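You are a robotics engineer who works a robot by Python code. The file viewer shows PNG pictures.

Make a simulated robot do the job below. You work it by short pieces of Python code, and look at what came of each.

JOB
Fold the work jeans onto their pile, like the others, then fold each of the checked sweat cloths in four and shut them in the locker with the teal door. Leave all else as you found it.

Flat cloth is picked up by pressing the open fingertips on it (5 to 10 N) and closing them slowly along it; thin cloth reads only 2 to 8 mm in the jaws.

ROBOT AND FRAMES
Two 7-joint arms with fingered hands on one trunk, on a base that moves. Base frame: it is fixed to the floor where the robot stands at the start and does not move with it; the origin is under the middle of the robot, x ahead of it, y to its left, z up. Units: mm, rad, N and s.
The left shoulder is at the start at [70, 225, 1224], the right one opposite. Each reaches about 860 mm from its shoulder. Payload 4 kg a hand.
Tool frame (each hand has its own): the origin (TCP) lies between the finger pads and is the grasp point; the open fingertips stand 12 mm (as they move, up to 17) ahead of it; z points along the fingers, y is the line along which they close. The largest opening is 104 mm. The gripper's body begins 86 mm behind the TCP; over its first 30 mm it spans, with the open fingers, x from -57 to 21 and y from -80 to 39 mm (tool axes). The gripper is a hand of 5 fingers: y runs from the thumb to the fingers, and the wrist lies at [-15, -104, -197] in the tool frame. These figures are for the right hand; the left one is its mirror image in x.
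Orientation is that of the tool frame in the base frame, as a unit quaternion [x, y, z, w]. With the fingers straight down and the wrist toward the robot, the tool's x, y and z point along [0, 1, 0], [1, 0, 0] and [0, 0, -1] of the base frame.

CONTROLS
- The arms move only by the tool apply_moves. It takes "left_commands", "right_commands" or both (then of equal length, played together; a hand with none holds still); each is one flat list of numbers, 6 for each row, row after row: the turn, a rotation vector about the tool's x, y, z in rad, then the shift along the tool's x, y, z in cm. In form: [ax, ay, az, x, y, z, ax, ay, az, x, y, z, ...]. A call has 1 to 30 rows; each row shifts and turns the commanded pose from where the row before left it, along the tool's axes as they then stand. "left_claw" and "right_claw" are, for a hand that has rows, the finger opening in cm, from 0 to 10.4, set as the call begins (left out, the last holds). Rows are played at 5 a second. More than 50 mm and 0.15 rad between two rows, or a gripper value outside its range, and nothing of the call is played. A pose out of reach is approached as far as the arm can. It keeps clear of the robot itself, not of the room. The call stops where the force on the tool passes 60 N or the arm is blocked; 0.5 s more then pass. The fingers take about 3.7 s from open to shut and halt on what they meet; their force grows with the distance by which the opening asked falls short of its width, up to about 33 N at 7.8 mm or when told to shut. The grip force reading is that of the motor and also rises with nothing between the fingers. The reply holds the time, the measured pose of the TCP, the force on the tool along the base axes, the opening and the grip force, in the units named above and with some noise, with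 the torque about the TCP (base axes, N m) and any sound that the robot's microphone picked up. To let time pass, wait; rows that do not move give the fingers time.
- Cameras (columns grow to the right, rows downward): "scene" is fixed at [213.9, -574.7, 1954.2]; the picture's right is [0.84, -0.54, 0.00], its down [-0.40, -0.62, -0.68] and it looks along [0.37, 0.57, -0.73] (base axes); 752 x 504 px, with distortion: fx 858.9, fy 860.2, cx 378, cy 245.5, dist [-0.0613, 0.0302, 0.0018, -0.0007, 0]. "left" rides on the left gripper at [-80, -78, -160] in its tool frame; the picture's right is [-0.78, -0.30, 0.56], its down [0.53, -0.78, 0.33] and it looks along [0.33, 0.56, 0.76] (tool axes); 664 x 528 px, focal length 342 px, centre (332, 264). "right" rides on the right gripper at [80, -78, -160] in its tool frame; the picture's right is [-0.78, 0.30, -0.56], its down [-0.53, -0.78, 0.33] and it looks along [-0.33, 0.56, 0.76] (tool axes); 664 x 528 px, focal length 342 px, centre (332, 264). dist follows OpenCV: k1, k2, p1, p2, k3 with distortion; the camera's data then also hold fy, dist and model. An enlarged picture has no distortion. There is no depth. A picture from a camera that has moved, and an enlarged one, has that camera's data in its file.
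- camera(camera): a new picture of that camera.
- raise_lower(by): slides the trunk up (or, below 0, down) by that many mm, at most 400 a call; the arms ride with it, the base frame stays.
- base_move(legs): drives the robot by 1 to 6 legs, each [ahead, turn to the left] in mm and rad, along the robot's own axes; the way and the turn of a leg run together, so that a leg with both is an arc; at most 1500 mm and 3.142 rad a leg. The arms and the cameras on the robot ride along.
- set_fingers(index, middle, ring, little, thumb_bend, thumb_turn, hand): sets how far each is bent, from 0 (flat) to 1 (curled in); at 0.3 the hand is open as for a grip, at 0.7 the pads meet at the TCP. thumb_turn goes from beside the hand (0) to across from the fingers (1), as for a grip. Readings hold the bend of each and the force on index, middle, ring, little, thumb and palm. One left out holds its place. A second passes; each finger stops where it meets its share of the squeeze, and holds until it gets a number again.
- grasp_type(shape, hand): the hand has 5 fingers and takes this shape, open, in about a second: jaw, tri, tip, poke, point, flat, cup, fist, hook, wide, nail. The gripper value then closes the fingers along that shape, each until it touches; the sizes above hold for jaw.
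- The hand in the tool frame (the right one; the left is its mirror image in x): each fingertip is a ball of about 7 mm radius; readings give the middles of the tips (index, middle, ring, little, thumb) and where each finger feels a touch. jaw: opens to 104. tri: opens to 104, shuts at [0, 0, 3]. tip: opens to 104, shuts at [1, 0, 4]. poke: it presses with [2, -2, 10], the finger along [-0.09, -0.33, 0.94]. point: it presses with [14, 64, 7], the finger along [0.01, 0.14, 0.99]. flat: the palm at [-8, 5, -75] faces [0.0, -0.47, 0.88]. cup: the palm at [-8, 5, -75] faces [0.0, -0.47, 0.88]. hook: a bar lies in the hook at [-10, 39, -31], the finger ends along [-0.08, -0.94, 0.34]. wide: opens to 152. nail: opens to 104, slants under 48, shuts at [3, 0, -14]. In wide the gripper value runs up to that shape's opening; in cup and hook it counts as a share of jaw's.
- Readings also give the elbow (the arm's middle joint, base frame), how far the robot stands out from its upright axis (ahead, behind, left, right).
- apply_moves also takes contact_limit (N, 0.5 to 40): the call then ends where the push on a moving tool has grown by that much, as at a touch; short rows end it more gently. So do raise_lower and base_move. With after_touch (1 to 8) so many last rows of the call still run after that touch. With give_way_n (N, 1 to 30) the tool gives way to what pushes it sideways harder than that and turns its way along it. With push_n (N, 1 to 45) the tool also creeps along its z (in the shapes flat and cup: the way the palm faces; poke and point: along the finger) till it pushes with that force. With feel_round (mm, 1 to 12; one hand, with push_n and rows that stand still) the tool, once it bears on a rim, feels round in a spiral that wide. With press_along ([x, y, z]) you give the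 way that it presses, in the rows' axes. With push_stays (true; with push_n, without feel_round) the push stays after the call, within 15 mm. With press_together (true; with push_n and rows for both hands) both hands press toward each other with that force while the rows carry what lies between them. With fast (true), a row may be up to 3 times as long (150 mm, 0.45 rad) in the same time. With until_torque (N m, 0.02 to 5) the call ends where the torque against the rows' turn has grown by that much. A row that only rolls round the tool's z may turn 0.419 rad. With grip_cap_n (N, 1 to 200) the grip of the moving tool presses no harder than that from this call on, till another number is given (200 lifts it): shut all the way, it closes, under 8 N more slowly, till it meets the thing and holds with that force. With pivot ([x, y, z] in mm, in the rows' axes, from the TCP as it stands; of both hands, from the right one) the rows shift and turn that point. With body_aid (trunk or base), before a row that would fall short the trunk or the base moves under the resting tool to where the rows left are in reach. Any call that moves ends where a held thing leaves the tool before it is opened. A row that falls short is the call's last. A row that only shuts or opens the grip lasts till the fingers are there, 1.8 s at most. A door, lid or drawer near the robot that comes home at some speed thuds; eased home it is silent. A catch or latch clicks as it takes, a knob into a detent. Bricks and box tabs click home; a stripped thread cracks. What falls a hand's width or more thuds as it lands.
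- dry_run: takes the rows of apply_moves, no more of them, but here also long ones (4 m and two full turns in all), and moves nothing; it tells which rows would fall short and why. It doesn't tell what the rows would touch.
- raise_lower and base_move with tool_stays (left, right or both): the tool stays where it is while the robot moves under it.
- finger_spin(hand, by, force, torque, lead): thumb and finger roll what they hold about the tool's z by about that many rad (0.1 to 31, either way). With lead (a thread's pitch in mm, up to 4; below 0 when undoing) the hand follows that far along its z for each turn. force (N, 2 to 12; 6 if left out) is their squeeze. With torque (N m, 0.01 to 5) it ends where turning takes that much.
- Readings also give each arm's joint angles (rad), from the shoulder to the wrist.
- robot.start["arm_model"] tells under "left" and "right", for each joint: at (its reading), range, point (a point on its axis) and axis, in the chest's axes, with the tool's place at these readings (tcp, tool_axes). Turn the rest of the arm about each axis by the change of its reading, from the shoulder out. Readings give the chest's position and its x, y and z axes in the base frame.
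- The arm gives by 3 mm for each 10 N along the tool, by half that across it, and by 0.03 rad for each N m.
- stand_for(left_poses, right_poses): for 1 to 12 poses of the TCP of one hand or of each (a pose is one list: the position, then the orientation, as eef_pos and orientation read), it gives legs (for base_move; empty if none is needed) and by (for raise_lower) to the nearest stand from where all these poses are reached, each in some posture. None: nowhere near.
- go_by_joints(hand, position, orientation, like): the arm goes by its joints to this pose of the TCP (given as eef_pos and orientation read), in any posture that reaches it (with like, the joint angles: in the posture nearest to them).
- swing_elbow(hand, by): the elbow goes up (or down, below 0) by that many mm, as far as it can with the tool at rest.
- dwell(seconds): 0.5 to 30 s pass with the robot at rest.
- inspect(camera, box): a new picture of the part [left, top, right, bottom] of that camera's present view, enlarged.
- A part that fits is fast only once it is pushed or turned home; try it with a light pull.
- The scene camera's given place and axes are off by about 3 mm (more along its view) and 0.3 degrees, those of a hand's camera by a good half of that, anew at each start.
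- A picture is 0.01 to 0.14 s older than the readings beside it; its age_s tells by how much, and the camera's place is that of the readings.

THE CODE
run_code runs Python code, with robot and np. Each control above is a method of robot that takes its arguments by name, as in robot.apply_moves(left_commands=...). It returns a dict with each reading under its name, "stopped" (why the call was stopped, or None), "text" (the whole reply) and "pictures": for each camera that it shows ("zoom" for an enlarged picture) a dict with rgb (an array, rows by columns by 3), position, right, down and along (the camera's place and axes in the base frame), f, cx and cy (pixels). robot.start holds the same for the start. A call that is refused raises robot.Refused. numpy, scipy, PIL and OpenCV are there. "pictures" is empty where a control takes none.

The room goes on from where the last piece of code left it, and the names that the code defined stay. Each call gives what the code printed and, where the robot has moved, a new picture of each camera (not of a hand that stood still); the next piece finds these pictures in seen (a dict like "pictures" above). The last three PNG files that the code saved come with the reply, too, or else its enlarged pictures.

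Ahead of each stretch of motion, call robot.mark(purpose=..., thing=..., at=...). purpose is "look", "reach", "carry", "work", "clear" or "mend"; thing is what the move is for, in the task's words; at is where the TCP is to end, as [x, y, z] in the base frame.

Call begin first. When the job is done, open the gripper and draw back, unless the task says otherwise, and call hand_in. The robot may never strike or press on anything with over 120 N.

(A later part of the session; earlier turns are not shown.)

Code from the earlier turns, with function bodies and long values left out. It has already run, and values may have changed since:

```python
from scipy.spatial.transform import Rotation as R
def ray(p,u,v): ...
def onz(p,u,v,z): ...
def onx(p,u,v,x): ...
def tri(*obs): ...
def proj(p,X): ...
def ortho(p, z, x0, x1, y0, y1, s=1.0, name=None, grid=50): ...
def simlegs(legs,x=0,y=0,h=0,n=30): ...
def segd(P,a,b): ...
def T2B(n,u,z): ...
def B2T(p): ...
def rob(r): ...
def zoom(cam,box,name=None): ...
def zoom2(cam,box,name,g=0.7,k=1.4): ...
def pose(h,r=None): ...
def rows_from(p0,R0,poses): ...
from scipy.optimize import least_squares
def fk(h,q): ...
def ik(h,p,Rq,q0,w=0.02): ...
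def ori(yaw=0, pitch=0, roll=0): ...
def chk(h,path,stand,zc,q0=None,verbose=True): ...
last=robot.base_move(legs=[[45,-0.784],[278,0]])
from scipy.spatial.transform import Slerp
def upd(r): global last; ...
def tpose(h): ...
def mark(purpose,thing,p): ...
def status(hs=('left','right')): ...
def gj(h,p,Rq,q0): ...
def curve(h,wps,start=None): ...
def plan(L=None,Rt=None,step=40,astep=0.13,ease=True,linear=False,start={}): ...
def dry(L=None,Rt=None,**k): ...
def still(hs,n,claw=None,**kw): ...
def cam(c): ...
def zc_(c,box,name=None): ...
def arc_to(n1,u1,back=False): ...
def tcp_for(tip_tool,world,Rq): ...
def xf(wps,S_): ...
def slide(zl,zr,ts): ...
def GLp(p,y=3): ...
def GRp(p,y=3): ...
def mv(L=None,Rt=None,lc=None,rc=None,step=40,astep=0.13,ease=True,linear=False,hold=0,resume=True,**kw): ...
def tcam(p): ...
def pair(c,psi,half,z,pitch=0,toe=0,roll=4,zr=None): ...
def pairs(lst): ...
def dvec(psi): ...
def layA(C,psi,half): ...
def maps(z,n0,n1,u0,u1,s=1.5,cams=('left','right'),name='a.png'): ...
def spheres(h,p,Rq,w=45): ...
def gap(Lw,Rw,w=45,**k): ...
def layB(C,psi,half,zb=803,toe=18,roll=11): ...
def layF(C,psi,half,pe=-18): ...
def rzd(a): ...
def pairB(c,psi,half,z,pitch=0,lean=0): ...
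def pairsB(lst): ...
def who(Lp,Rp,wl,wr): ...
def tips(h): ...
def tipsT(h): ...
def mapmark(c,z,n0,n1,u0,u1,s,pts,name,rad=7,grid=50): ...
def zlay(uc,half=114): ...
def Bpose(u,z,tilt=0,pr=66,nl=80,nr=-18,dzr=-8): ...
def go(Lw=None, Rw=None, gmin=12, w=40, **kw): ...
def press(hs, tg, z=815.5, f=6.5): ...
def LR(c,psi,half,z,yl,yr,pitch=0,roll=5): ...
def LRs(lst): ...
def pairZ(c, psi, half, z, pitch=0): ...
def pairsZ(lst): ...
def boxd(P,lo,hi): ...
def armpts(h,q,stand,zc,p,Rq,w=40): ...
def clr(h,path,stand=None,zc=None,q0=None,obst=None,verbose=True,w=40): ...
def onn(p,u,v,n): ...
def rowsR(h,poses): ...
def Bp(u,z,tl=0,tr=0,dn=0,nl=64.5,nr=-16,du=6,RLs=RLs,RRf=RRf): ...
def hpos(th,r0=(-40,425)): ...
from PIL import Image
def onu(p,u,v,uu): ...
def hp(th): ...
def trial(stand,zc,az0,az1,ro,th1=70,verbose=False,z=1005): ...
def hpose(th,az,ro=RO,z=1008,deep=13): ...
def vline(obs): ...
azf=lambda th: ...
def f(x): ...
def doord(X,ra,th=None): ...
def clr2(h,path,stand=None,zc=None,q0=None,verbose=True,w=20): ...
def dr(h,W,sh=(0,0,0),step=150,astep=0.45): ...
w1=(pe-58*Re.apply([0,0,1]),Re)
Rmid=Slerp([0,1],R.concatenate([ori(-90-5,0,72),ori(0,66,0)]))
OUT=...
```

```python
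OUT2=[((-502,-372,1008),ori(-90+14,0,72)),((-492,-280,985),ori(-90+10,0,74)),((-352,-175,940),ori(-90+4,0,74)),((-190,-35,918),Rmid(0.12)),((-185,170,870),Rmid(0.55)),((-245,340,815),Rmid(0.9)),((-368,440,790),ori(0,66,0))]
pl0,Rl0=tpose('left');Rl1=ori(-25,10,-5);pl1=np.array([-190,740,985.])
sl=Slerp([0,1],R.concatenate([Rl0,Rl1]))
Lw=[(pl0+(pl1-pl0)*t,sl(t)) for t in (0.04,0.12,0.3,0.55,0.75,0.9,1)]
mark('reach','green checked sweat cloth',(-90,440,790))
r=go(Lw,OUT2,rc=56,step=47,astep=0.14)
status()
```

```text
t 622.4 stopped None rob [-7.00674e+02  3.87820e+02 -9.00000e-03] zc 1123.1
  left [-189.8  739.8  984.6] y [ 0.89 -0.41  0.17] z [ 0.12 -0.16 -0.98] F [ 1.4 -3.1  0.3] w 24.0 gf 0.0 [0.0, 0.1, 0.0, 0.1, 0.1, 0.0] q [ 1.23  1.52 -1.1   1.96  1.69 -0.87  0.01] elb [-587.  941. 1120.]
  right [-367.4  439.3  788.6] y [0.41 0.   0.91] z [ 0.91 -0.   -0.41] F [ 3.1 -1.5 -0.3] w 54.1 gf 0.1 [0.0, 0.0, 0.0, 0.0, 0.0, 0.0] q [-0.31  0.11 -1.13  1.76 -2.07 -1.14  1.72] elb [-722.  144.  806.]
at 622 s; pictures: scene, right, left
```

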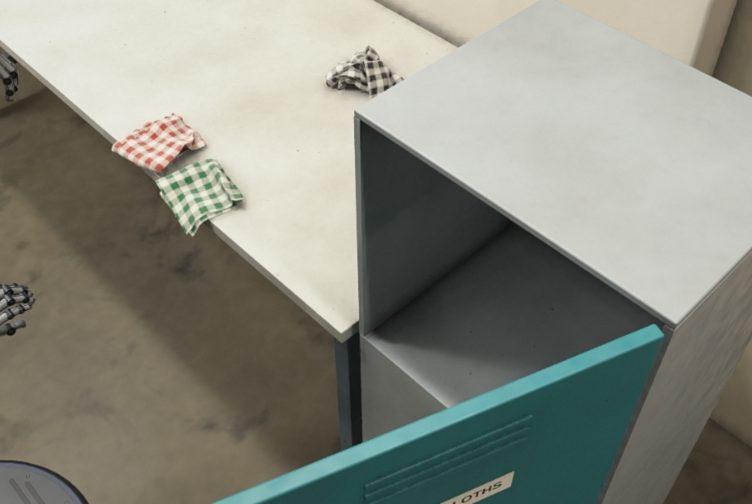

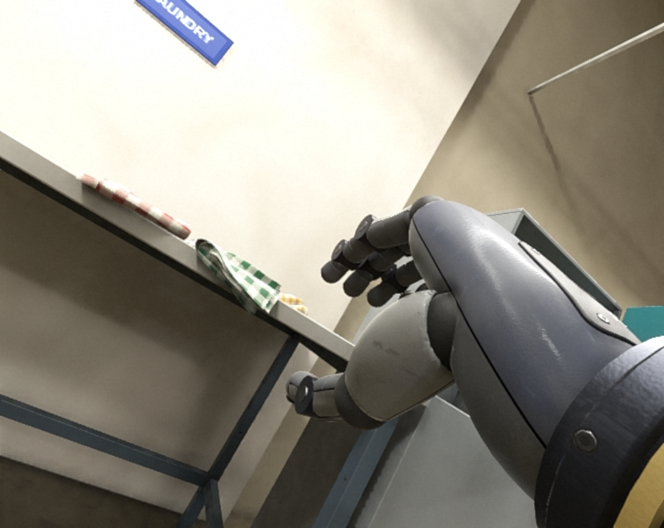

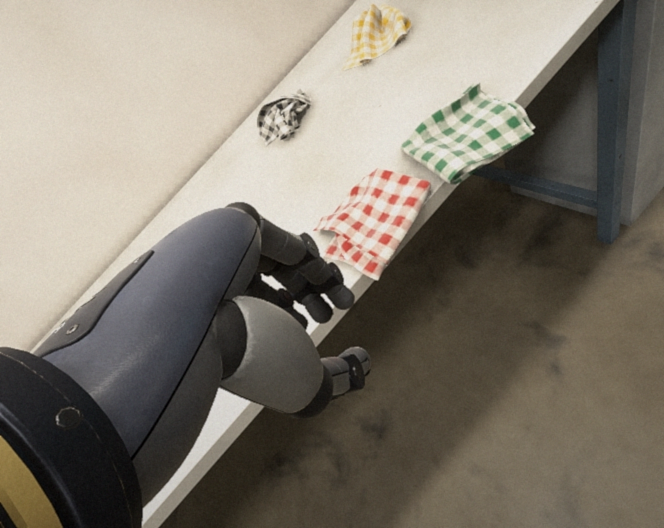

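```python
def carry(u_pick,tgt,az,az0=0):
    d=np.array([np.cos(np.radians(az)),np.sin(np.radians(az))]);t=np.array(tgt,float)
    A=[((5,u_pick-3,870),ori(az0,70,0)),((10,u_pick-60,940),ori(az0-4,74,0)),((-45,170,945),ori(-14,76,0)),((-80,0,948),ori(-24,76,0)),((-55,-135,950),ori(-24,72,0)),((*(0.5*(t+95*d)+0.5*np.array([-40,-210])),950),ori(az,66,0)),((*(t+88*d),940),ori(az,60,0))]
    B=[((*(t+84*d),912),ori(az,58,0)),((*(t+58*d),880),ori(az,57,0)),((*(t+28*d),852),ori(az,56,0)),((*t,830),ori(az,56,0))]
    return A,B
for n0 in (-450,-420,-400):
  for up,tg,az in ((445,(215,-335),-25),(610,(240,-190),-10)):
    A,B=carry(up,tg,az)
    W=[((-45,up,775),ori(0,66,0)),((-15,up,808),ori(0,66,0))]+A+B
    print(n0,up,dr('right',W,sh=(-701-n0,0,0),step=80,astep=0.3))
A,B=carry(445,(215,-335),-25)
q,o=clr2('right',[((-45,445,775),ori(0,66,0)),((-15,445,808),ori(0,66,0))]+A+B,(-420,385,0))
A,B=carry(610,(240,-190),-10)
q,o=clr2('right',[((-45,610,775),ori(0,66,0)),((-15,610,808),ori(0,66,0))]+A+B,(-420,385,0))
```

```text
-450 445 (18, ['right hand would fall short: row 16, 17, 18 (row 16: joint 7 at its end (1 is at the shoulder); short by 70.0 mm and 0.035 rad; another posture of the arm reaches the last pose; with body_aid the robot looks for a place from which the rows are in reach)'])
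-450 610 (21, ["right hand would fall short: row 2, 3, 4, 5, 6, 19, 20, 21 (row 2: the arm would meet the robot's body; short by 59.0 mm and 0.0 rad; another posture of the arm reaches the last pose; with body_aid the robot looks for a place from which the rows are in reach)"])
-420 445 (18, ['right hand would fall short: row 16, 17, 18 (row 16: joint 7 at its end (1 is at the shoulder); short by 64.0 mm and 0.035 rad; another posture of the arm reaches the last pose; with body_aid the robot looks for a place from which the rows are in reach)'])
-420 610 (21, ["right hand would fall short: row 2, 3, 4, 5, 19, 20 (row 2: the arm would meet the robot's body; short by 58.0 mm and 0.0 rad; another posture of the arm reaches the last pose; with body_aid the robot looks for a place from which the rows are in reach)"])
-400 445 (17, ['right hand would fall short: row 15, 16, 17 (row 15: joint 7 at its end (1 is at the shoulder); short by 46.0 mm and 0.017 rad; another posture of the arm reaches the last pose; with body_aid the robot looks for a place from which the rows are in reach)'])
-400 610 (21, ["right hand would fall short: row 2, 3, 4, 5 (row 2: the arm would meet the robot's body; short by 58.0 mm and 0.0 rad; another posture of the arm reaches the last pose; with body_aid the robot looks for a place from which the rows are in reach)"])
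[-45 445 775] 0.0 0.0 [-0.22  0.06 -1.07  1.67 -2.02 -1.1   1.76] elb [-412.  158.  798.] wall 351 floor 400 door 416 table 19
[-15 445 808] 0.0 0.0 [-0.19  0.03 -1.02  1.75 -1.95 -1.01  1.65] elb [-401.  166.  797.] wall 351 floor 395 door 425 table 2
[  5 442 870] 0.0 0.0 [-0.15  0.01 -0.99  1.87 -1.92 -0.93  1.53] elb [-390.  174.  795.] wall 351 floor 389 door 426 table 41
[ 10 385 940] 0.0 0.0 [-0.18  0.05 -0.92  2.11 -1.86 -0.87  1.37] elb [-398.  159.  796.] wall 351 floor 380 door 418 table 108
[-45 170 945] 0.0 0.0 [-0.54  0.57 -0.56  2.46 -1.84 -1.02  1.66] elb [-481.   -9.  870.] wall 161 floor 227 door 251 table 121
[-80   0 948] 0.0 0.0 [-1.03  0.71  0.11  2.46 -1.73 -1.08  2.08] elb [-553.  -57.  978.] wall 83 floor 155 door 223 table 138
[ -55 -135  950] 0.0 0.0 [-1.12  0.73  0.6   2.23 -1.55 -0.77  2.42] elb [-558.  -68. 1005.] wall 110 floor 142 door 196 table 181
[ 131. -293.  950.] 0.0 0.0 [-0.32  1.12  0.24  1.49 -1.38 -0.44  2.52] elb [-375. -139.  985.] wall 85 floor 105 door 130 table 173
[ 295. -372.  940.] 16.5 0.1 [ 1.05  0.98 -1.1   0.55 -1.58 -0.32  2.97] elb [-172. -103. 1032.] wall 62 floor 95 door 151 table 214
[ 291. -370.  912.] 17.7 0.1 [ 1.02  0.96 -1.11  0.53 -1.57 -0.33  2.97] elb [-172. -100. 1024.] wall 63 floor 75 door 151 table 202
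[ 268. -360.  880.] 11.7 0.08 [ 0.89  1.   -1.03  0.62 -1.57 -0.37  2.97] elb [-194. -108. 1009.] wall 74 floor 47 door 153 table 193
[ 240. -347.  852.] 6.5 0.05 [ 0.74  1.04 -0.95  0.72 -1.57 -0.41  2.97] elb [-220. -117.  997.] wall 86 floor 23 door 156 table 184
[ 215. -335.  830.] 3.4 0.03 [ 0.59  1.07 -0.86  0.81 -1.57 -0.47  2.97] elb [-244. -122.  988.] wall 98 floor 2 door 156 table 166
[-45 610 775] 0.1 0.0 [ 0.04 -0.37 -1.33  1.06 -1.88 -1.39  1.76] elb [-333.  298.  823.] wall 351 floor 406 door 426 table 19
[-15 610 808] 0.0 0.0 [ 0.08 -0.37 -1.28  1.16 -1.84 -1.32  1.67] elb [-320.  297.  824.] wall 351 floor 398 door 426 table 2
[  5 607 870] 0.0 0.0 [ 0.13 -0.36 -1.25  1.3  -1.84 -1.26  1.55] elb [-306.  295.  825.] wall 351 floor 389 door 426 table 41
[ 10 550 940] 0.0 0.0 [ 0.11 -0.27 -1.22  1.6  -1.84 -1.21  1.34] elb [-309.  267.  813.] wall 351 floor 374 door 426 table 108
[-45 170 945] 0.0 0.0 [-0.26  0.81 -0.88  2.46 -1.72 -1.35  1.59] elb [-400.  -69.  890.] wall 161 floor 227 door 192 table 121
[-80   0 948] 0.0 0.0 [-0.4   1.48 -0.87  2.46 -1.48 -1.91  2.06] elb [-356. -167. 1076.] wall 83 floor 155 door 110 table 138
[ -55 -135  950] 0.0 0.0 [-0.27  1.88 -1.04  2.23 -1.09 -1.87  2.69] elb [-319. -160. 1200.] wall 110 floor 142 door 130 table 181
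[ 147. -208.  950.] 0.0 0.0 [ 0.11  1.56 -0.7   1.58 -1.33 -0.84  2.92] elb [-333. -170. 1107.] wall 52 floor 104 door 116 table 146
[ 327. -205.  940.] 2.5 0.02 [ 0.99  1.03 -1.15  0.93 -1.58 -0.36  2.97] elb [-191. -113. 1028.] wall 36 floor 95 door 217 table 152
[ 323. -205.  912.] 3.0 0.03 [ 0.96  1.02 -1.17  0.92 -1.57 -0.37  2.97] elb [-190. -111. 1021.] wall 35 floor 75 door 220 table 134
[ 297. -200.  880.] 1.6 0.02 [ 0.85  1.05 -1.13  0.98 -1.57 -0.42  2.97] elb [-210. -118. 1012.] wall 31 floor 47 door 207 table 108
[ 268. -195.  852.] 0.1 0.0 [ 0.74  1.1  -1.11  1.06 -1.55 -0.49  2.97] elb [-232. -126. 1007.] wall 26 floor 23 door 192 table 87
[ 240. -190.  830.] 0.0 0.0 [ 0.65  1.14 -1.11  1.13 -1.5  -0.57  2.94] elb [-250. -132. 1006.] wall 21 floor 1 door 179 table 69
at 622 s; pictures: scene
```

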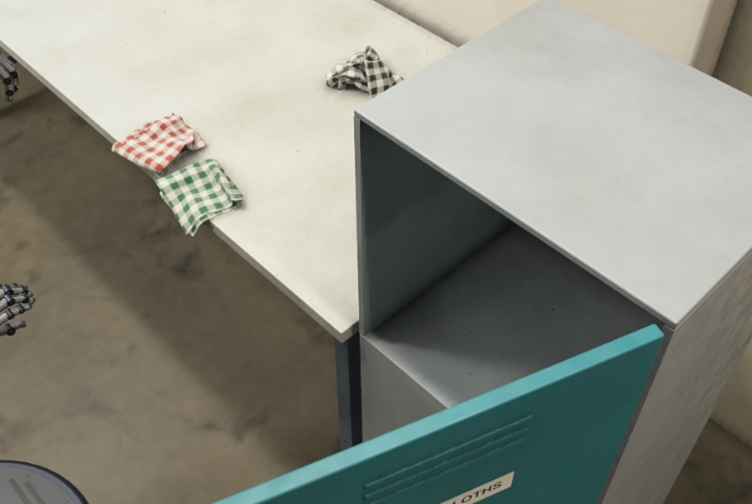

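```python
def carry(u_pick,tgt,az,az0=0,L=70):
    d=np.array([np.cos(np.radians(az)),np.sin(np.radians(az))]);t=np.array(tgt,float)
    A=[((5,u_pick-3,870),ori(az0,70,0)),((10,u_pick-70,938),ori(az0-4,75,0)),((-40,150,940),ori(-12,78,0)),((-72,0,940),ori(-20,78,0)),((-45,-140,944),ori(-22,74,0)),((*(0.5*(t+L*d)+0.5*np.array([-30,-200])),948),ori(az,68,0)),((*(t+L*d),936),ori(az,62,0))]
    B=[((*(t+(L-2)*d),908),ori(az,59,0)),((*(t+0.7*L*d),878),ori(az,57,0)),((*(t+0.35*L*d),852),ori(az,56,0)),((*t,830),ori(az,56,0))]
    return A,B
for n0,u0 in ((-420,330),(-400,330),(-420,300),(-440,300),(-400,300)):
  for up,tg,az in ((445,(215,-345),-20),(400,(235,-190),-10)):
    A,B=carry(up,tg,az)
    W=[((-45,up,775),ori(0,66,0)),((-15,up,808),ori(0,66,0))]+A+B
    print(n0,u0,up,dr('right',W,sh=(-701-n0,388-u0,0),step=60,astep=0.3))
A,B=carry(445,(215,-345),-20)
q,o=clr2('right',[((-45,445,775),ori(0,66,0)),((-15,445,808),ori(0,66,0))]+A+B,(-420,310,0))
```

```text
-420 330 445 (23, ['right hand would fall short: row 21, 22, 23 (row 21: joint 7 at its end (1 is at the shoulder); short by 33.0 mm and 0.052 rad; another posture of the arm reaches the last pose; with body_aid the robot looks for a place from which the rows are in reach)'])
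-420 330 400 (21, ['every row is in reach'])
-400 330 445 (23, ['right hand would fall short: row 21, 22 (row 21: joint 7 at its end (1 is at the shoulder); short by 14.0 mm and 0.017 rad; another posture of the arm reaches the last pose; with body_aid the robot looks for a place from which the rows are in reach)'])
-400 330 400 (21, ['every row is in reach'])
-420 300 445 (24, ['every row is in reach'])
-420 300 400 (22, ['every row is in reach'])
-440 300 445 (24, ['right hand would fall short: row 22 (row 22: joint 7 at its end (1 is at the shoulder); short by 4.0 mm and 0.0 rad; another posture of the arm reaches the last pose; with body_aid the robot looks for a place from which the rows are in reach)'])
-440 300 400 (22, ['every row is in reach'])
-400 300 445 (23, ['every row is in reach'])
-400 300 400 (21, ['every row is in reach'])
[-45 445 775] 0.0 0.0 [-0.17 -0.15 -1.12  1.44 -2.07 -1.16  1.76] elb [-396.  150.  802.] wall 324 floor 381 door 352 table 19
[-15 445 808] 0.0 0.0 [-0.14 -0.17 -1.07  1.52 -2.02 -1.07  1.66] elb [-386.  157.  803.] wall 324 floor 376 door 352 table 2
[  5 442 870] 0.0 0.0 [-0.11 -0.19 -1.05  1.65 -2.   -0.99  1.55] elb [-376.  163.  803.] wall 324 floor 370 door 352 table 41
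[ 10 375 938] 0.0 0.0 [-0.15 -0.11 -0.99  1.92 -1.98 -0.91  1.41] elb [-387.  137.  799.] wall 324 floor 364 door 352 table 105
[-40 150 940] 0.0 0.0 [-0.43  0.44 -0.71  2.37 -1.95 -1.    1.63] elb [-464.  -45.  841.] wall 140 floor 206 door 213 table 115
[-72   0 940] 0.0 0.0 [-0.8   0.76 -0.28  2.45 -1.84 -1.19  1.93] elb [-511. -138.  939.] wall 77 floor 143 door 132 table 127
[ -45 -140  944] 0.0 0.0 [-1.06  0.83  0.35  2.33 -1.56 -0.98  2.25] elb [-532. -162. 1000.] wall 109 floor 132 door 117 table 174
[ 125. -284.  948.] 0.0 0.0 [-0.47  1.18  0.2   1.71 -1.27 -0.64  2.44] elb [-388. -222. 1006.] wall 95 floor 100 door 48 table 171
[ 281. -369.  936.] 1.5 0.01 [ 0.82  1.07 -0.92  0.86 -1.64 -0.4   2.97] elb [-216. -197. 1015.] wall 63 floor 84 door 130 table 243
[ 279. -368.  908.] 1.9 0.02 [ 0.85  1.06 -1.02  0.83 -1.58 -0.4   2.97] elb [-212. -195. 1015.] wall 64 floor 67 door 130 table 233
[ 261. -362.  878.] 0.6 0.01 [ 0.75  1.08 -0.99  0.88 -1.56 -0.42  2.97] elb [-226. -199. 1007.] wall 70 floor 45 door 125 table 218
[ 238. -353.  852.] 0.0 0.0 [ 0.66  1.12 -0.98  0.96 -1.49 -0.48  2.93] elb [-245. -205. 1004.] wall 78 floor 23 door 113 table 202
[ 215. -345.  830.] 0.0 0.0 [ 0.56  1.15 -0.98  1.04 -1.43 -0.56  2.89] elb [-261. -210. 1003.] wall 87 floor 3 door 103 table 187
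at 622 s; pictures: scene
```

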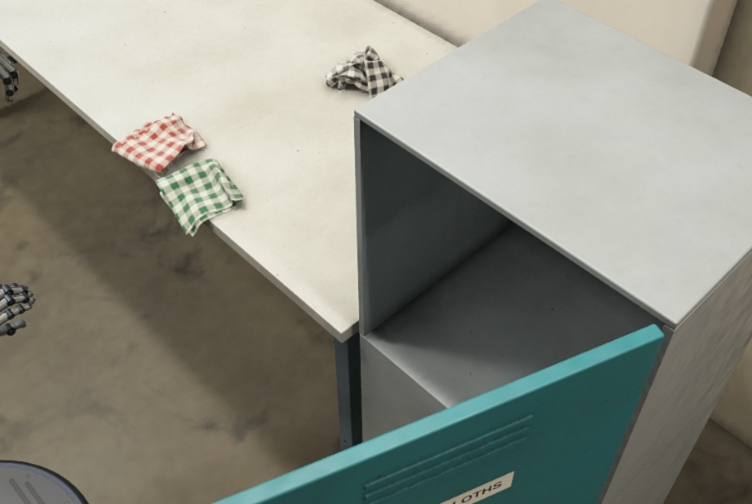

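```python
def scurve(n1,u1,h1=0.):
    n,u,h=rob(last)
    def end(x):
        a,b,c=n,u,h
        for L_,t in ((x[0],x[1]),(x[0],x[2])):
            ch=L_*(np.sinc(t/2/np.pi));a+=ch*np.cos(c+t/2);b+=ch*np.sin(c+t/2);c+=t
        return np.array([a-n1,b-u1,(c-h1)*300])
    s=least_squares(end,[(n1-n)/2,0,0]);x=s.x
    return [[float(x[0]),float(x[1])],[float(x[0]),float(x[2])]]
legs=scurve(-420,303);print(legs)
mark('reach','green checked sweat cloth',(-87,354,790))
upd(robot.base_move(legs=legs));status()
```

```text
[[148.66618097106647, -0.5734714170056364], [148.66618097106647, 0.5824576347250127]]
t 626.3 stopped None rob [-418.882  302.993    0.   ] zc 1123.0
  left [ 84.  662.8 984.4] y [ 0.9  -0.4   0.17] z [ 0.12 -0.15 -0.98] F [ 0.9 -1.4 -0.2] w 24.0 gf 0.1 [0.0, 0.0, 0.1, 0.0, 0.0, 0.0] q [ 1.23  1.52 -1.1   1.96  1.68 -0.88  0.01] elb [-315.  859. 1120.]
  right [-89.2 359.6 788.6] y [0.41 0.01 0.91] z [ 0.91  0.01 -0.41] F [ 0.2 -0.6 -1. ] w 54.1 gf 0.0 [0.0, 0.0, 0.0, 0.0, 0.0, 0.0] q [-0.31  0.11 -1.12  1.76 -2.07 -1.14  1.72] elb [-441.   60.  806.]
at 626 s; pictures: scene, right, left
```

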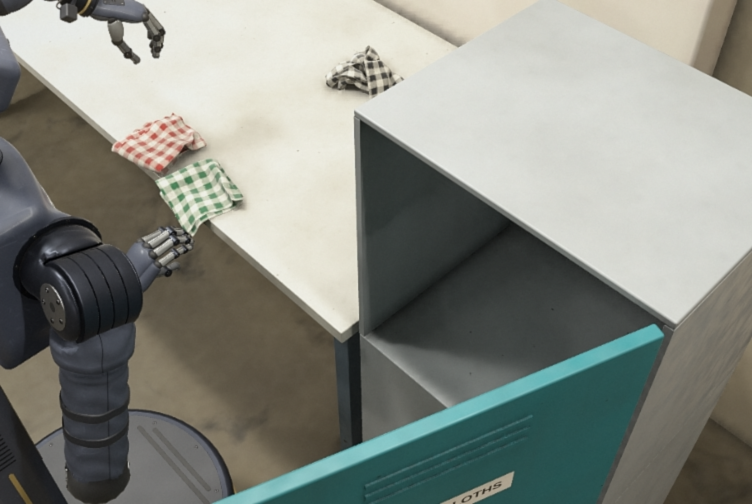

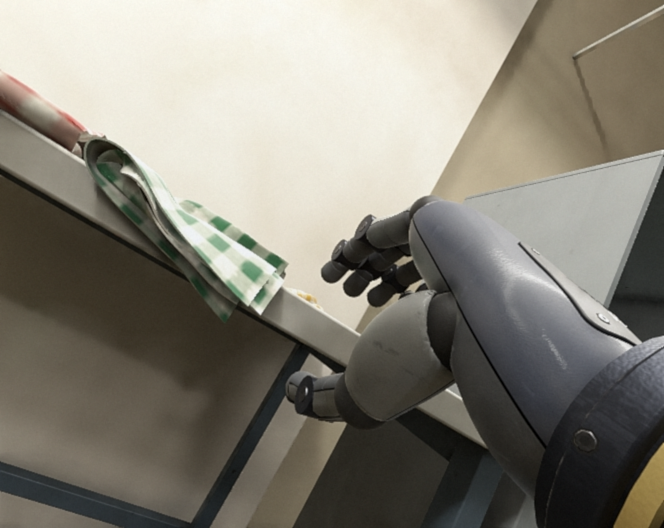

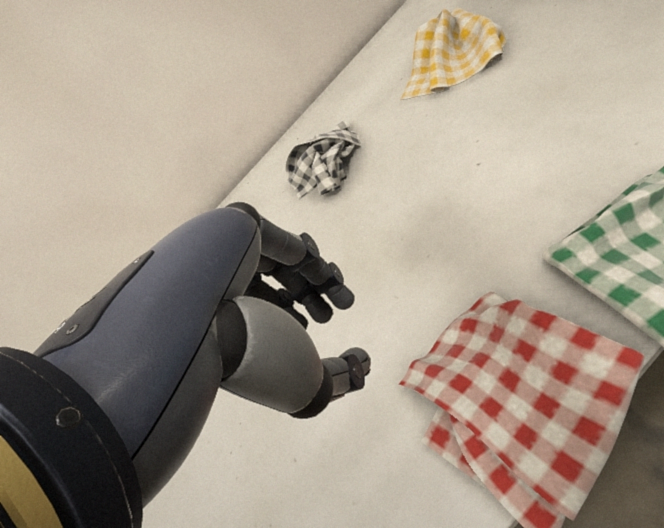

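```python
zr=zc_('right',[60,120,310,330],'zr.png')
zs=zc_('scene',[140,145,260,245],'zs.png')
zyb=zc_('left',[270,0,520,210],'zyb.png')
print(proj(zr,[[-8,445,803],[-8,445,778],[-30,445,795],[-35,445,790],[-8,400,803],[-8,480,803]]).round())
```

```text
[[366. 283. 242.]
 [313. 358. 237.]
 [349. 302. 220.]
 [338. 317. 214.]
 [502. 369. 256.]
 [248. 209. 231.]]
at 626 s; pictures: zr.png, zs.png, zyb.png
```

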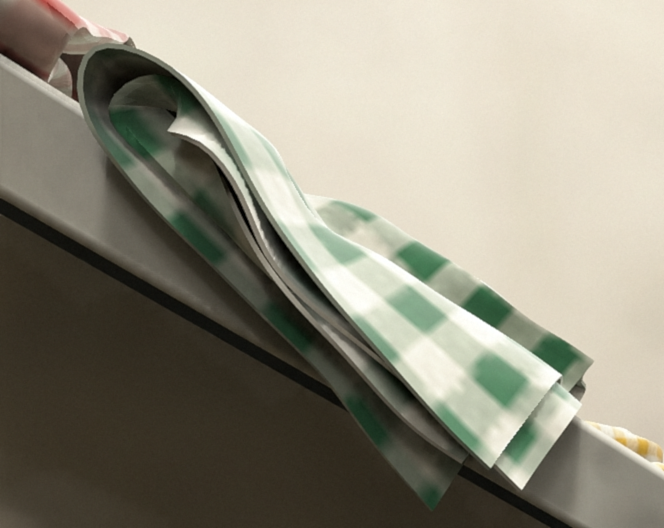

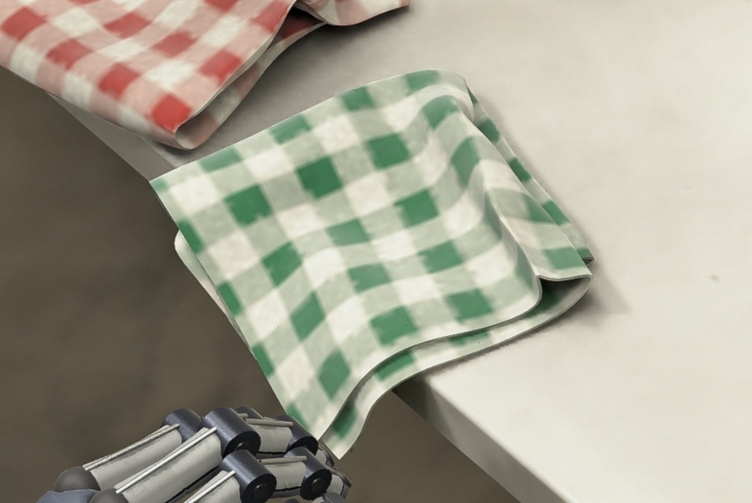

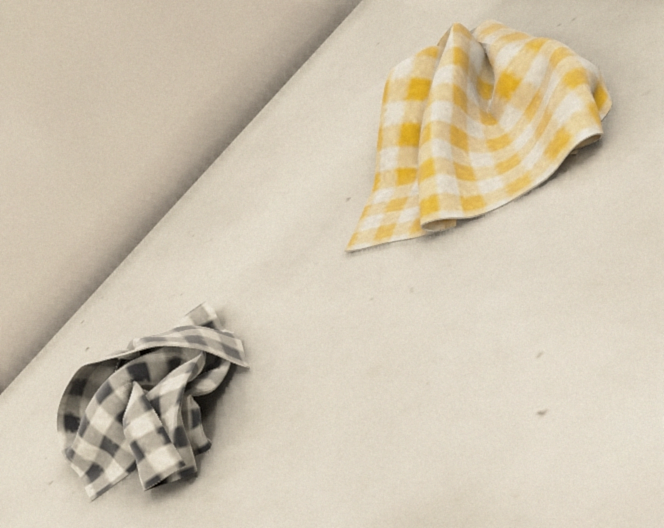

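```python
RRf=ori(0,66,0)
mark('reach','green checked sweat cloth',(-17,440,811))
r=go(None,[((-72,425,790),RRf),((-40,440,793),RRf),((-8,440,797),RRf)],step=25)
status(['right']);print(tipsT('right').round())
zr=zc_('right',[180,180,440,440],'zr.png')
```

```text
t 628.2 stopped None rob [-418.882  302.993    0.   ] zc 1123.2
  right [ -8.1 439.5 797.3] y [0.41 0.   0.91] z [ 0.91 -0.   -0.41] F [ 0.7 -1.  -1.2] w 54.1 gf 0.0 [0.0, 0.0, 0.1, 0.0, 0.1, 0.0] q [ 0.04 -0.09 -1.24  1.49 -1.79 -1.25  1.63] elb [-328.  129.  797.]
[[ 10. 446. 827.]
 [ 11. 428. 828.]
 [  6. 411. 829.]
 [ -4. 397. 836.]
 [-20. 440. 762.]]
at 628 s; pictures: scene, right, zr.png
```

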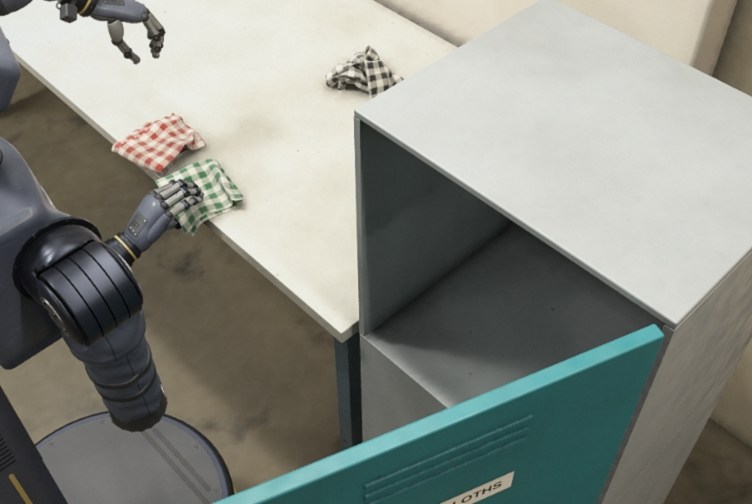

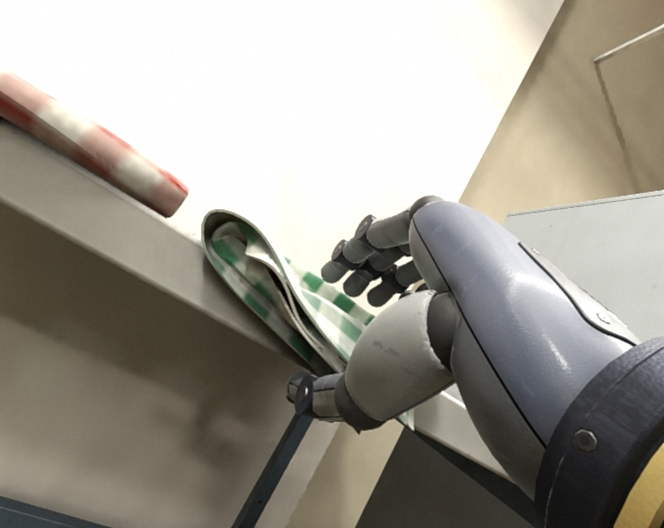

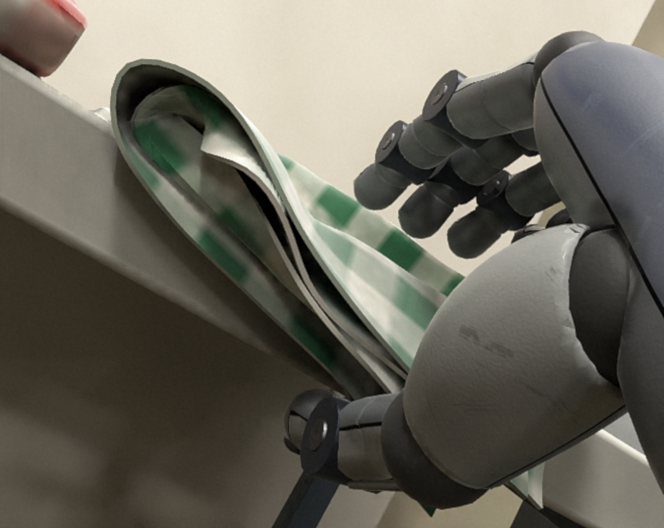

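```python
ts=np.linspace(0,1,11)[1:]
path=[((-8-9.5*t,440,797+14*min(1,t*1.15)),RRf) for t in ts]+[((-17.5,440,811),RRf)]*3
r=upd(robot.apply_moves(right_commands=rowsR('right',path),right_claw=0))
status(['right']);print(tipsT('right').round())
zr=zc_('right',[180,180,440,440],'zr.png')
```

```text
t 631.0 stopped None rob [-418.882  302.993    0.   ] zc 1122.7
  right [-17.5 440.6 811.8] y [ 0.41 -0.    0.91] z [ 0.91  0.   -0.41] F [ 1.5 -0.9  2. ] w 0.0 gf 33.4 [0.1, 0.0, 0.0, 0.0, 0.0, 0.0] q [ 0.26 -0.04 -1.5   1.54 -1.54 -1.51  1.55] elb [-263.  115.  806.]
[[-11. 446. 813.]
 [-12. 429. 812.]
 [-17. 413. 813.]
 [-28. 398. 818.]
 [-17. 440. 800.]]
at 631 s; pictures: scene, right, zr.png
```

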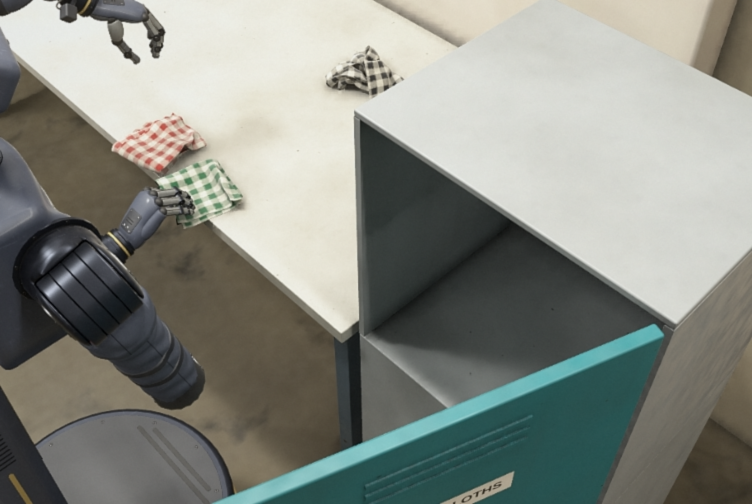

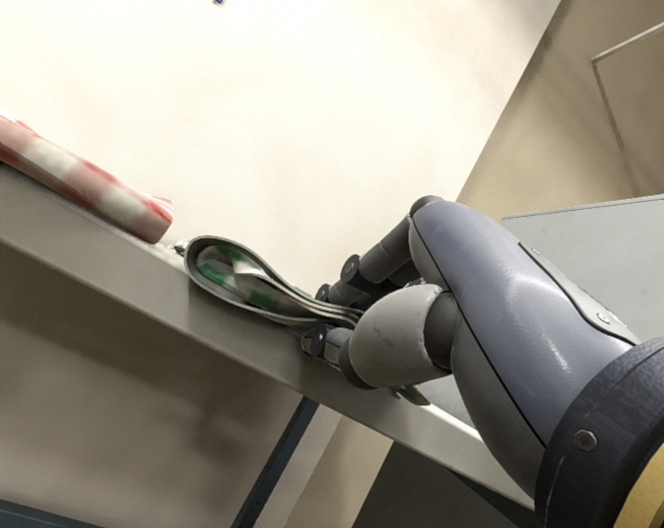

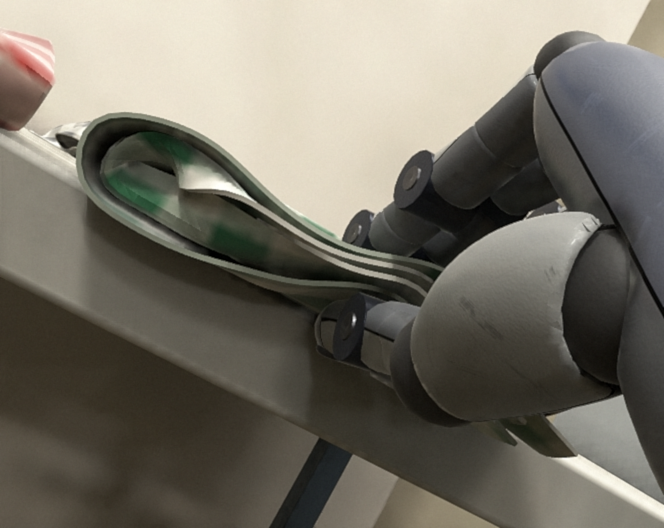

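```python
A,B=carry(440,(215,-345),-20)
print(dr('right',A+B,step=60,astep=0.3))
q,o=clr2('right',A+B)
mark('carry','green checked sweat cloth',B[-1][0])
r=go(None,[((-12,440,835),ori(0,67,0))]+A[:3],step=28)
status(['right'])
zs=zc_('scene',[200,130,420,330],'zs.png')
```

```text
(21, ['every row is in reach'])
[  5 437 870] 0.0 0.0 [ 0.33 -0.05 -1.47  1.64 -1.53 -1.47  1.45] elb [-240.  113.  813.] wall 232 floor 232 door 346 table 41
[ 10 370 938] 0.0 0.0 [ 0.36  0.09 -1.42  1.92 -1.56 -1.48  1.28] elb [-229.   69.  815.] wall 204 floor 204 door 346 table 105
[-40 150 940] 0.0 0.0 [ 0.22  0.73 -1.41  2.36 -1.69 -1.64  1.45] elb [-289. -128.  872.] wall 140 floor 206 door 170 table 115
[-72   0 940] 0.0 0.0 [ 0.12  1.22 -1.4   2.45 -1.64 -1.87  1.78] elb [-329. -225.  993.] wall 77 floor 143 door 65 table 127
[ -45 -140  944] 0.0 0.0 [ 0.19  1.66 -1.37  2.34 -1.27 -1.8   2.35] elb [-347. -252. 1133.] wall 109 floor 132 door 33 table 174
[ 125. -284.  948.] 0.0 0.0 [ 0.45  1.58 -1.1   1.74 -1.06 -1.04  2.64] elb [-334. -252. 1113.] wall 95 floor 100 door 38 table 171
[ 281. -369.  936.] 0.1 0.0 [ 0.95  1.11 -1.2   0.88 -1.47 -0.48  2.97] elb [-213. -210. 1035.] wall 63 floor 84 door 119 table 243
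[ 279. -368.  908.] 0.4 0.0 [ 0.87  1.08 -1.08  0.86 -1.54 -0.43  2.97] elb [-212. -205. 1019.] wall 64 floor 67 door 124 table 233
[ 261. -362.  878.] 0.0 0.0 [ 0.79  1.11 -1.08  0.92 -1.47 -0.46  2.93] elb [-226. -209. 1014.] wall 70 floor 45 door 115 table 218
[ 238. -353.  852.] 0.0 0.0 [ 0.7   1.15 -1.08  1.   -1.39 -0.52  2.88] elb [-244. -215. 1012.] wall 78 floor 23 door 103 table 202
[ 215. -345.  830.] 0.0 0.0 [ 0.62  1.18 -1.09  1.07 -1.34 -0.61  2.86] elb [-259. -220. 1011.] wall 87 floor 3 door 94 table 187
t 634.6 stopped None rob [-418.882  302.993    0.   ] zc 1122.8
  right [-40.6 149.  938.3] y [ 0.21 -0.04  0.98] z [ 0.96 -0.2  -0.21] F [ 1.7 -0.  -1.2] w 0.0 gf 33.0 [0.0, 0.0, 0.0, 0.0, 0.0, 0.0] q [ 0.24  0.75 -1.44  2.36 -1.68 -1.66  1.46] elb [-284. -130.  877.]
at 635 s; pictures: scene, right, zs.png
```

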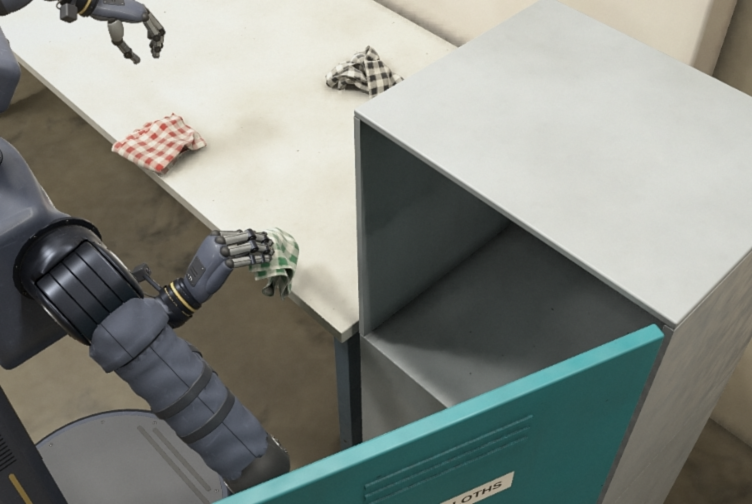

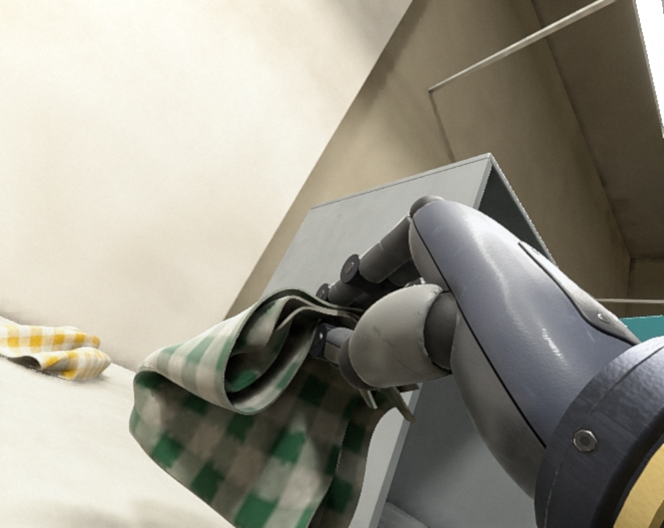

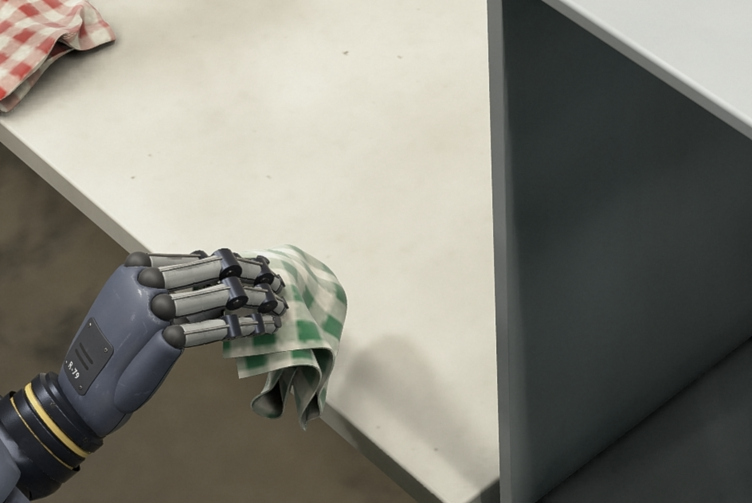

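```python
r=go(None,A[3:],step=34)
status(['right'])
zs=zc_('scene',[360,190,680,410],'zs.png')
```

```text
t 640.5 stopped None rob [-418.882  302.993    0.   ] zc 1122.8
  right [ 277.9 -370.3  936.6] y [ 0.44 -0.17  0.88] z [ 0.83 -0.31 -0.47] F [ 0.7 -1.1 -1.5] w 0.0 gf 33.0 [0.0, 0.0, 0.0, 0.0, 0.1, 0.0] q [ 0.8   1.09 -0.91  0.89 -1.62 -0.4   2.97] elb [-219. -204. 1015.]
at 641 s; pictures: scene, right, zs.png
```

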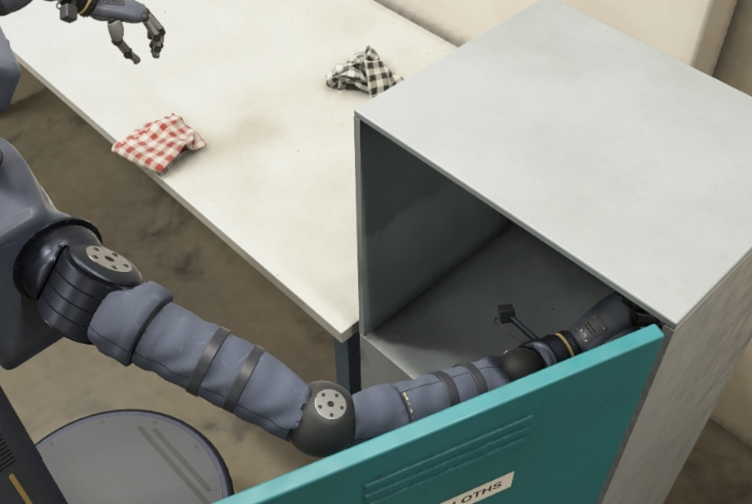

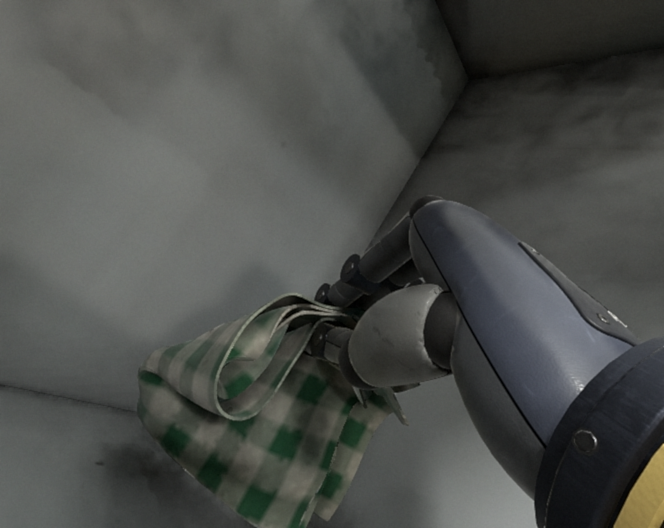

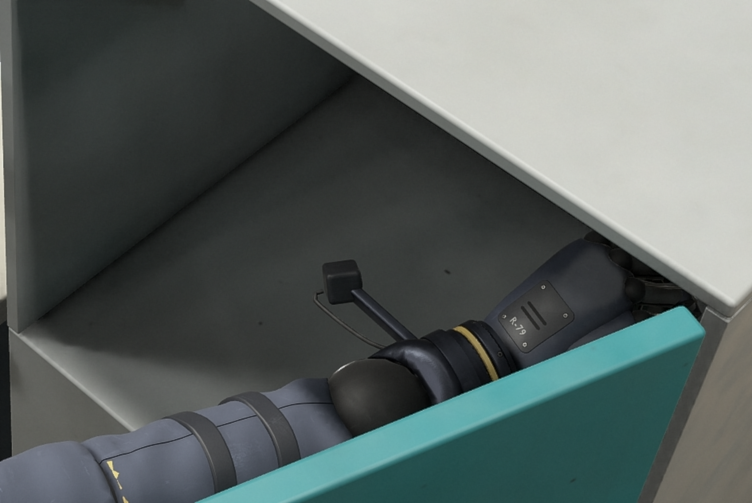

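```python
def layL(t,az,L=80):
    d=np.array([np.cos(np.radians(az)),np.sin(np.radians(az))]);t=np.array(t,float)
    return [((*(t+L*f*d),z),ori(az,p,0)) for f,z,p in ((0.96,915,60),(0.83,895,57),(0.6,872,52),(0.35,850,46),(0.12,831,41),(0,823,39))]
B=layL((203,-343),-20)
q,o=clr2('right',B,w=2)
r=go(None,B,step=15)
status(['right'])
zs=zc_('scene',[440,230,680,400],'zs.png')
```

```text
[ 275. -369.  915.] 0.2 0.0 [ 0.8   1.08 -0.96  0.88 -1.6  -0.41  2.97] elb [-219. -206. 1013.] wall 64 floor 70 door 121 table 236
[ 265. -366.  895.] 0.0 0.0 [ 0.76  1.1  -0.95  0.92 -1.53 -0.39  2.92] elb [-228. -209. 1012.] wall 68 floor 62 door 115 table 228
[ 248. -359.  872.] 0.0 0.0 [ 0.7   1.15 -0.95  1.01 -1.33 -0.34  2.76] elb [-244. -217. 1017.] wall 74 floor 53 door 102 table 221
[ 229. -353.  850.] 0.0 0.0 [ 0.7   1.21 -1.03  1.1  -1.07 -0.31  2.57] elb [-257. -225. 1029.] wall 80 floor 32 door 90 table 215
[ 212. -346.  831.] 0.0 0.0 [ 0.73  1.26 -1.12  1.17 -0.86 -0.3   2.43] elb [-265. -231. 1041.] wall 85 floor 13 door 81 table 209
[ 203. -343.  823.] 0.0 0.0 [ 0.74  1.29 -1.16  1.2  -0.78 -0.3   2.37] elb [-269. -234. 1046.] wall 88 floor 5 door 78 table 206
t 643.8 stopped None rob [-418.882  302.993    0.   ] zc 1122.3
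  right [ 203.4 -343.1  822.5] y [ 0.73 -0.26  0.63] z [ 0.59 -0.22 -0.77] F [ 2.2 -0.9 -0.4] w 0.0 gf 32.3 [0.0, 0.0, 0.0, 0.0, 0.0, 0.0] q [ 0.67  1.28 -1.07  1.19 -0.79 -0.28  2.35] elb [-271. -231. 1041.]
at 644 s; pictures: scene, right, zs.png
```

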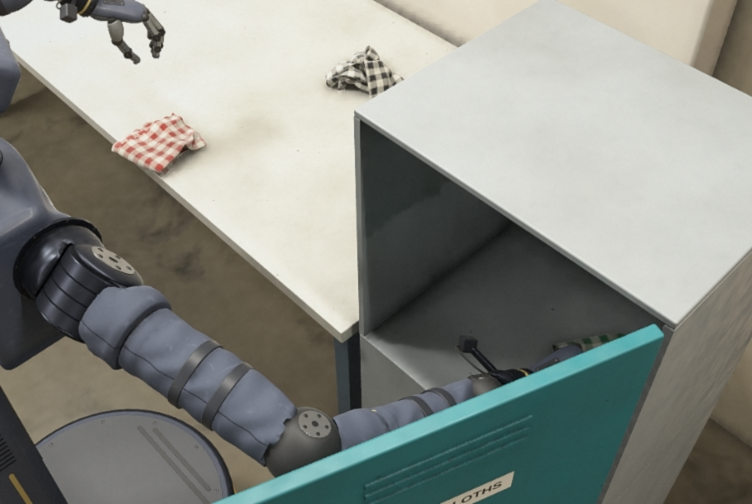

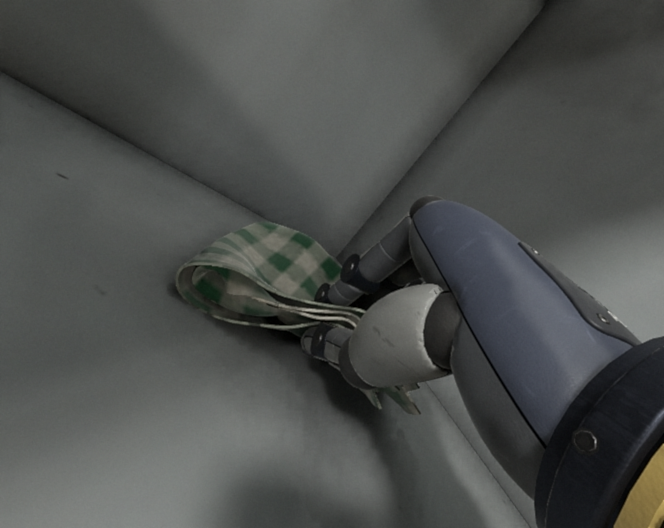

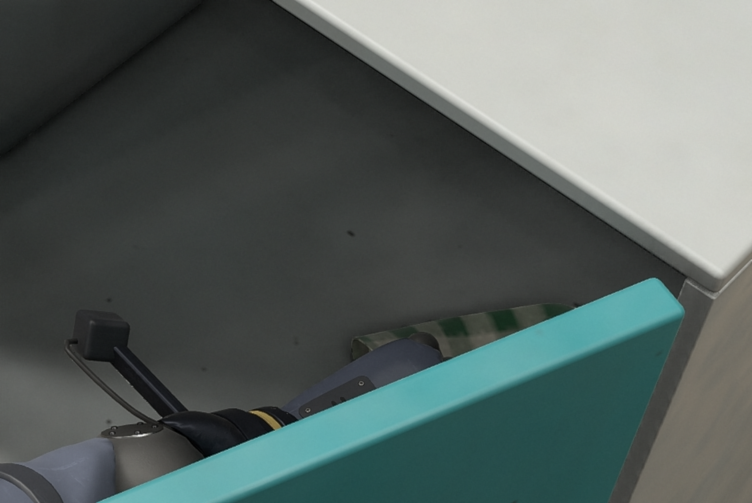

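```python
def relL(t,az):
    d=np.array([np.cos(np.radians(az)),np.sin(np.radians(az))]);t=np.array(t,float)
    return [((*(t-b*d),z),ori(az,p,0)) for b,z,p in ((0,823.5,38),(0,825,37),(1,826,36),(3,827.5,35),(6,829,34),(10,830,33),(15,831,32),(22,832,32),(30,833,32),(38,835,32))]
mark('clear','green checked sweat cloth',(167,-330,835))
r=upd(robot.apply_moves(right_commands=rowsR('right',relL((203,-343),-20)),right_claw=4.0))
status(['right']);print(tipsT('right').round())
zr=zc_('right',[130,160,480,460],'zr.png')
```

```text
t 646.5 stopped None rob [-418.882  302.993    0.   ] zc 1122.3
  right [ 168.3 -330.4  834.6] y [ 0.8  -0.29  0.53] z [ 0.5  -0.19 -0.85] F [ 1.3  0.  -1.7] w 40.6 gf 0.0 [0.1, 0.0, 0.1, 0.0, 0.0, 0.1] q [ 0.9   1.43 -1.36  1.39 -0.28 -0.29  1.97] elb [-294. -243. 1085.]
[[ 194. -333.  845.]
 [ 188. -349.  846.]
 [ 180. -364.  849.]
 [ 170. -377.  862.]
 [ 148. -324.  817.]]
at 646 s; pictures: scene, right, zr.png
```

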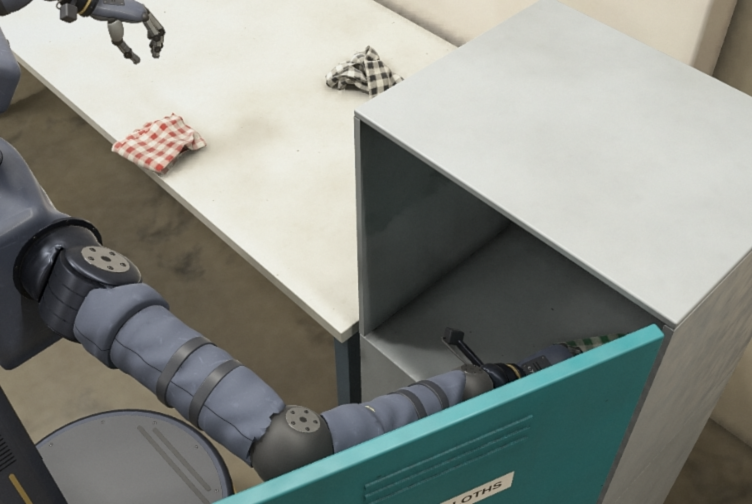

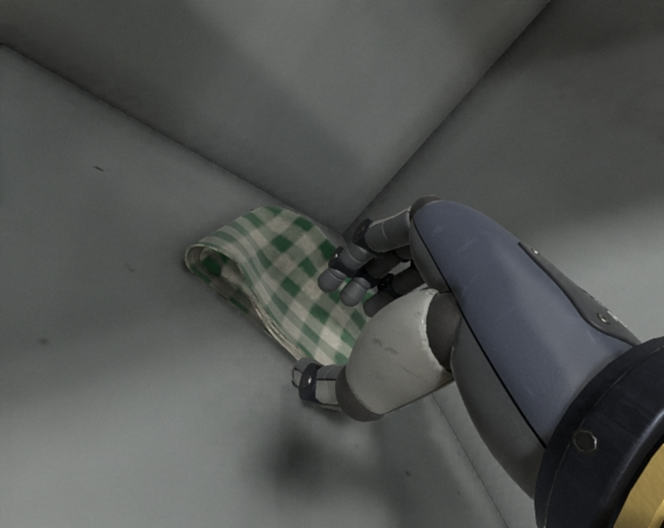

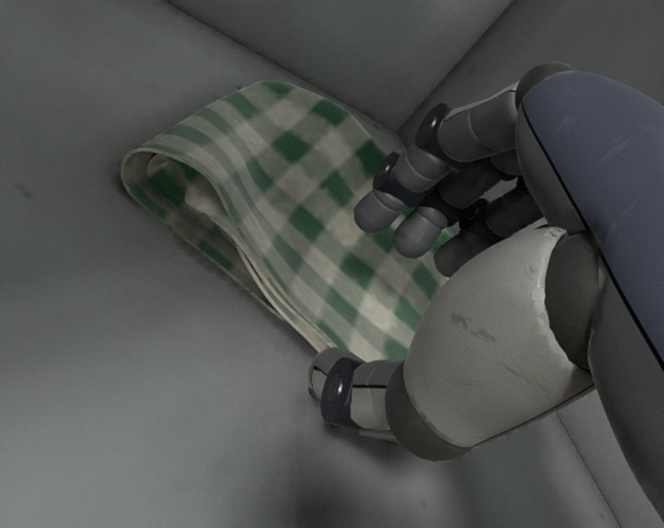

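```python
zl=zc_('left',[380,270,664,528],'zl.png')
Image.fromarray(ortho(zl,815,-60,160,500,740,3.5,grid=50)).save('m.png')
print(np.round(zl['position']))
```

```text
[ -39.  646. 1136.]
at 646 s; pictures: zl.png, m.png
```

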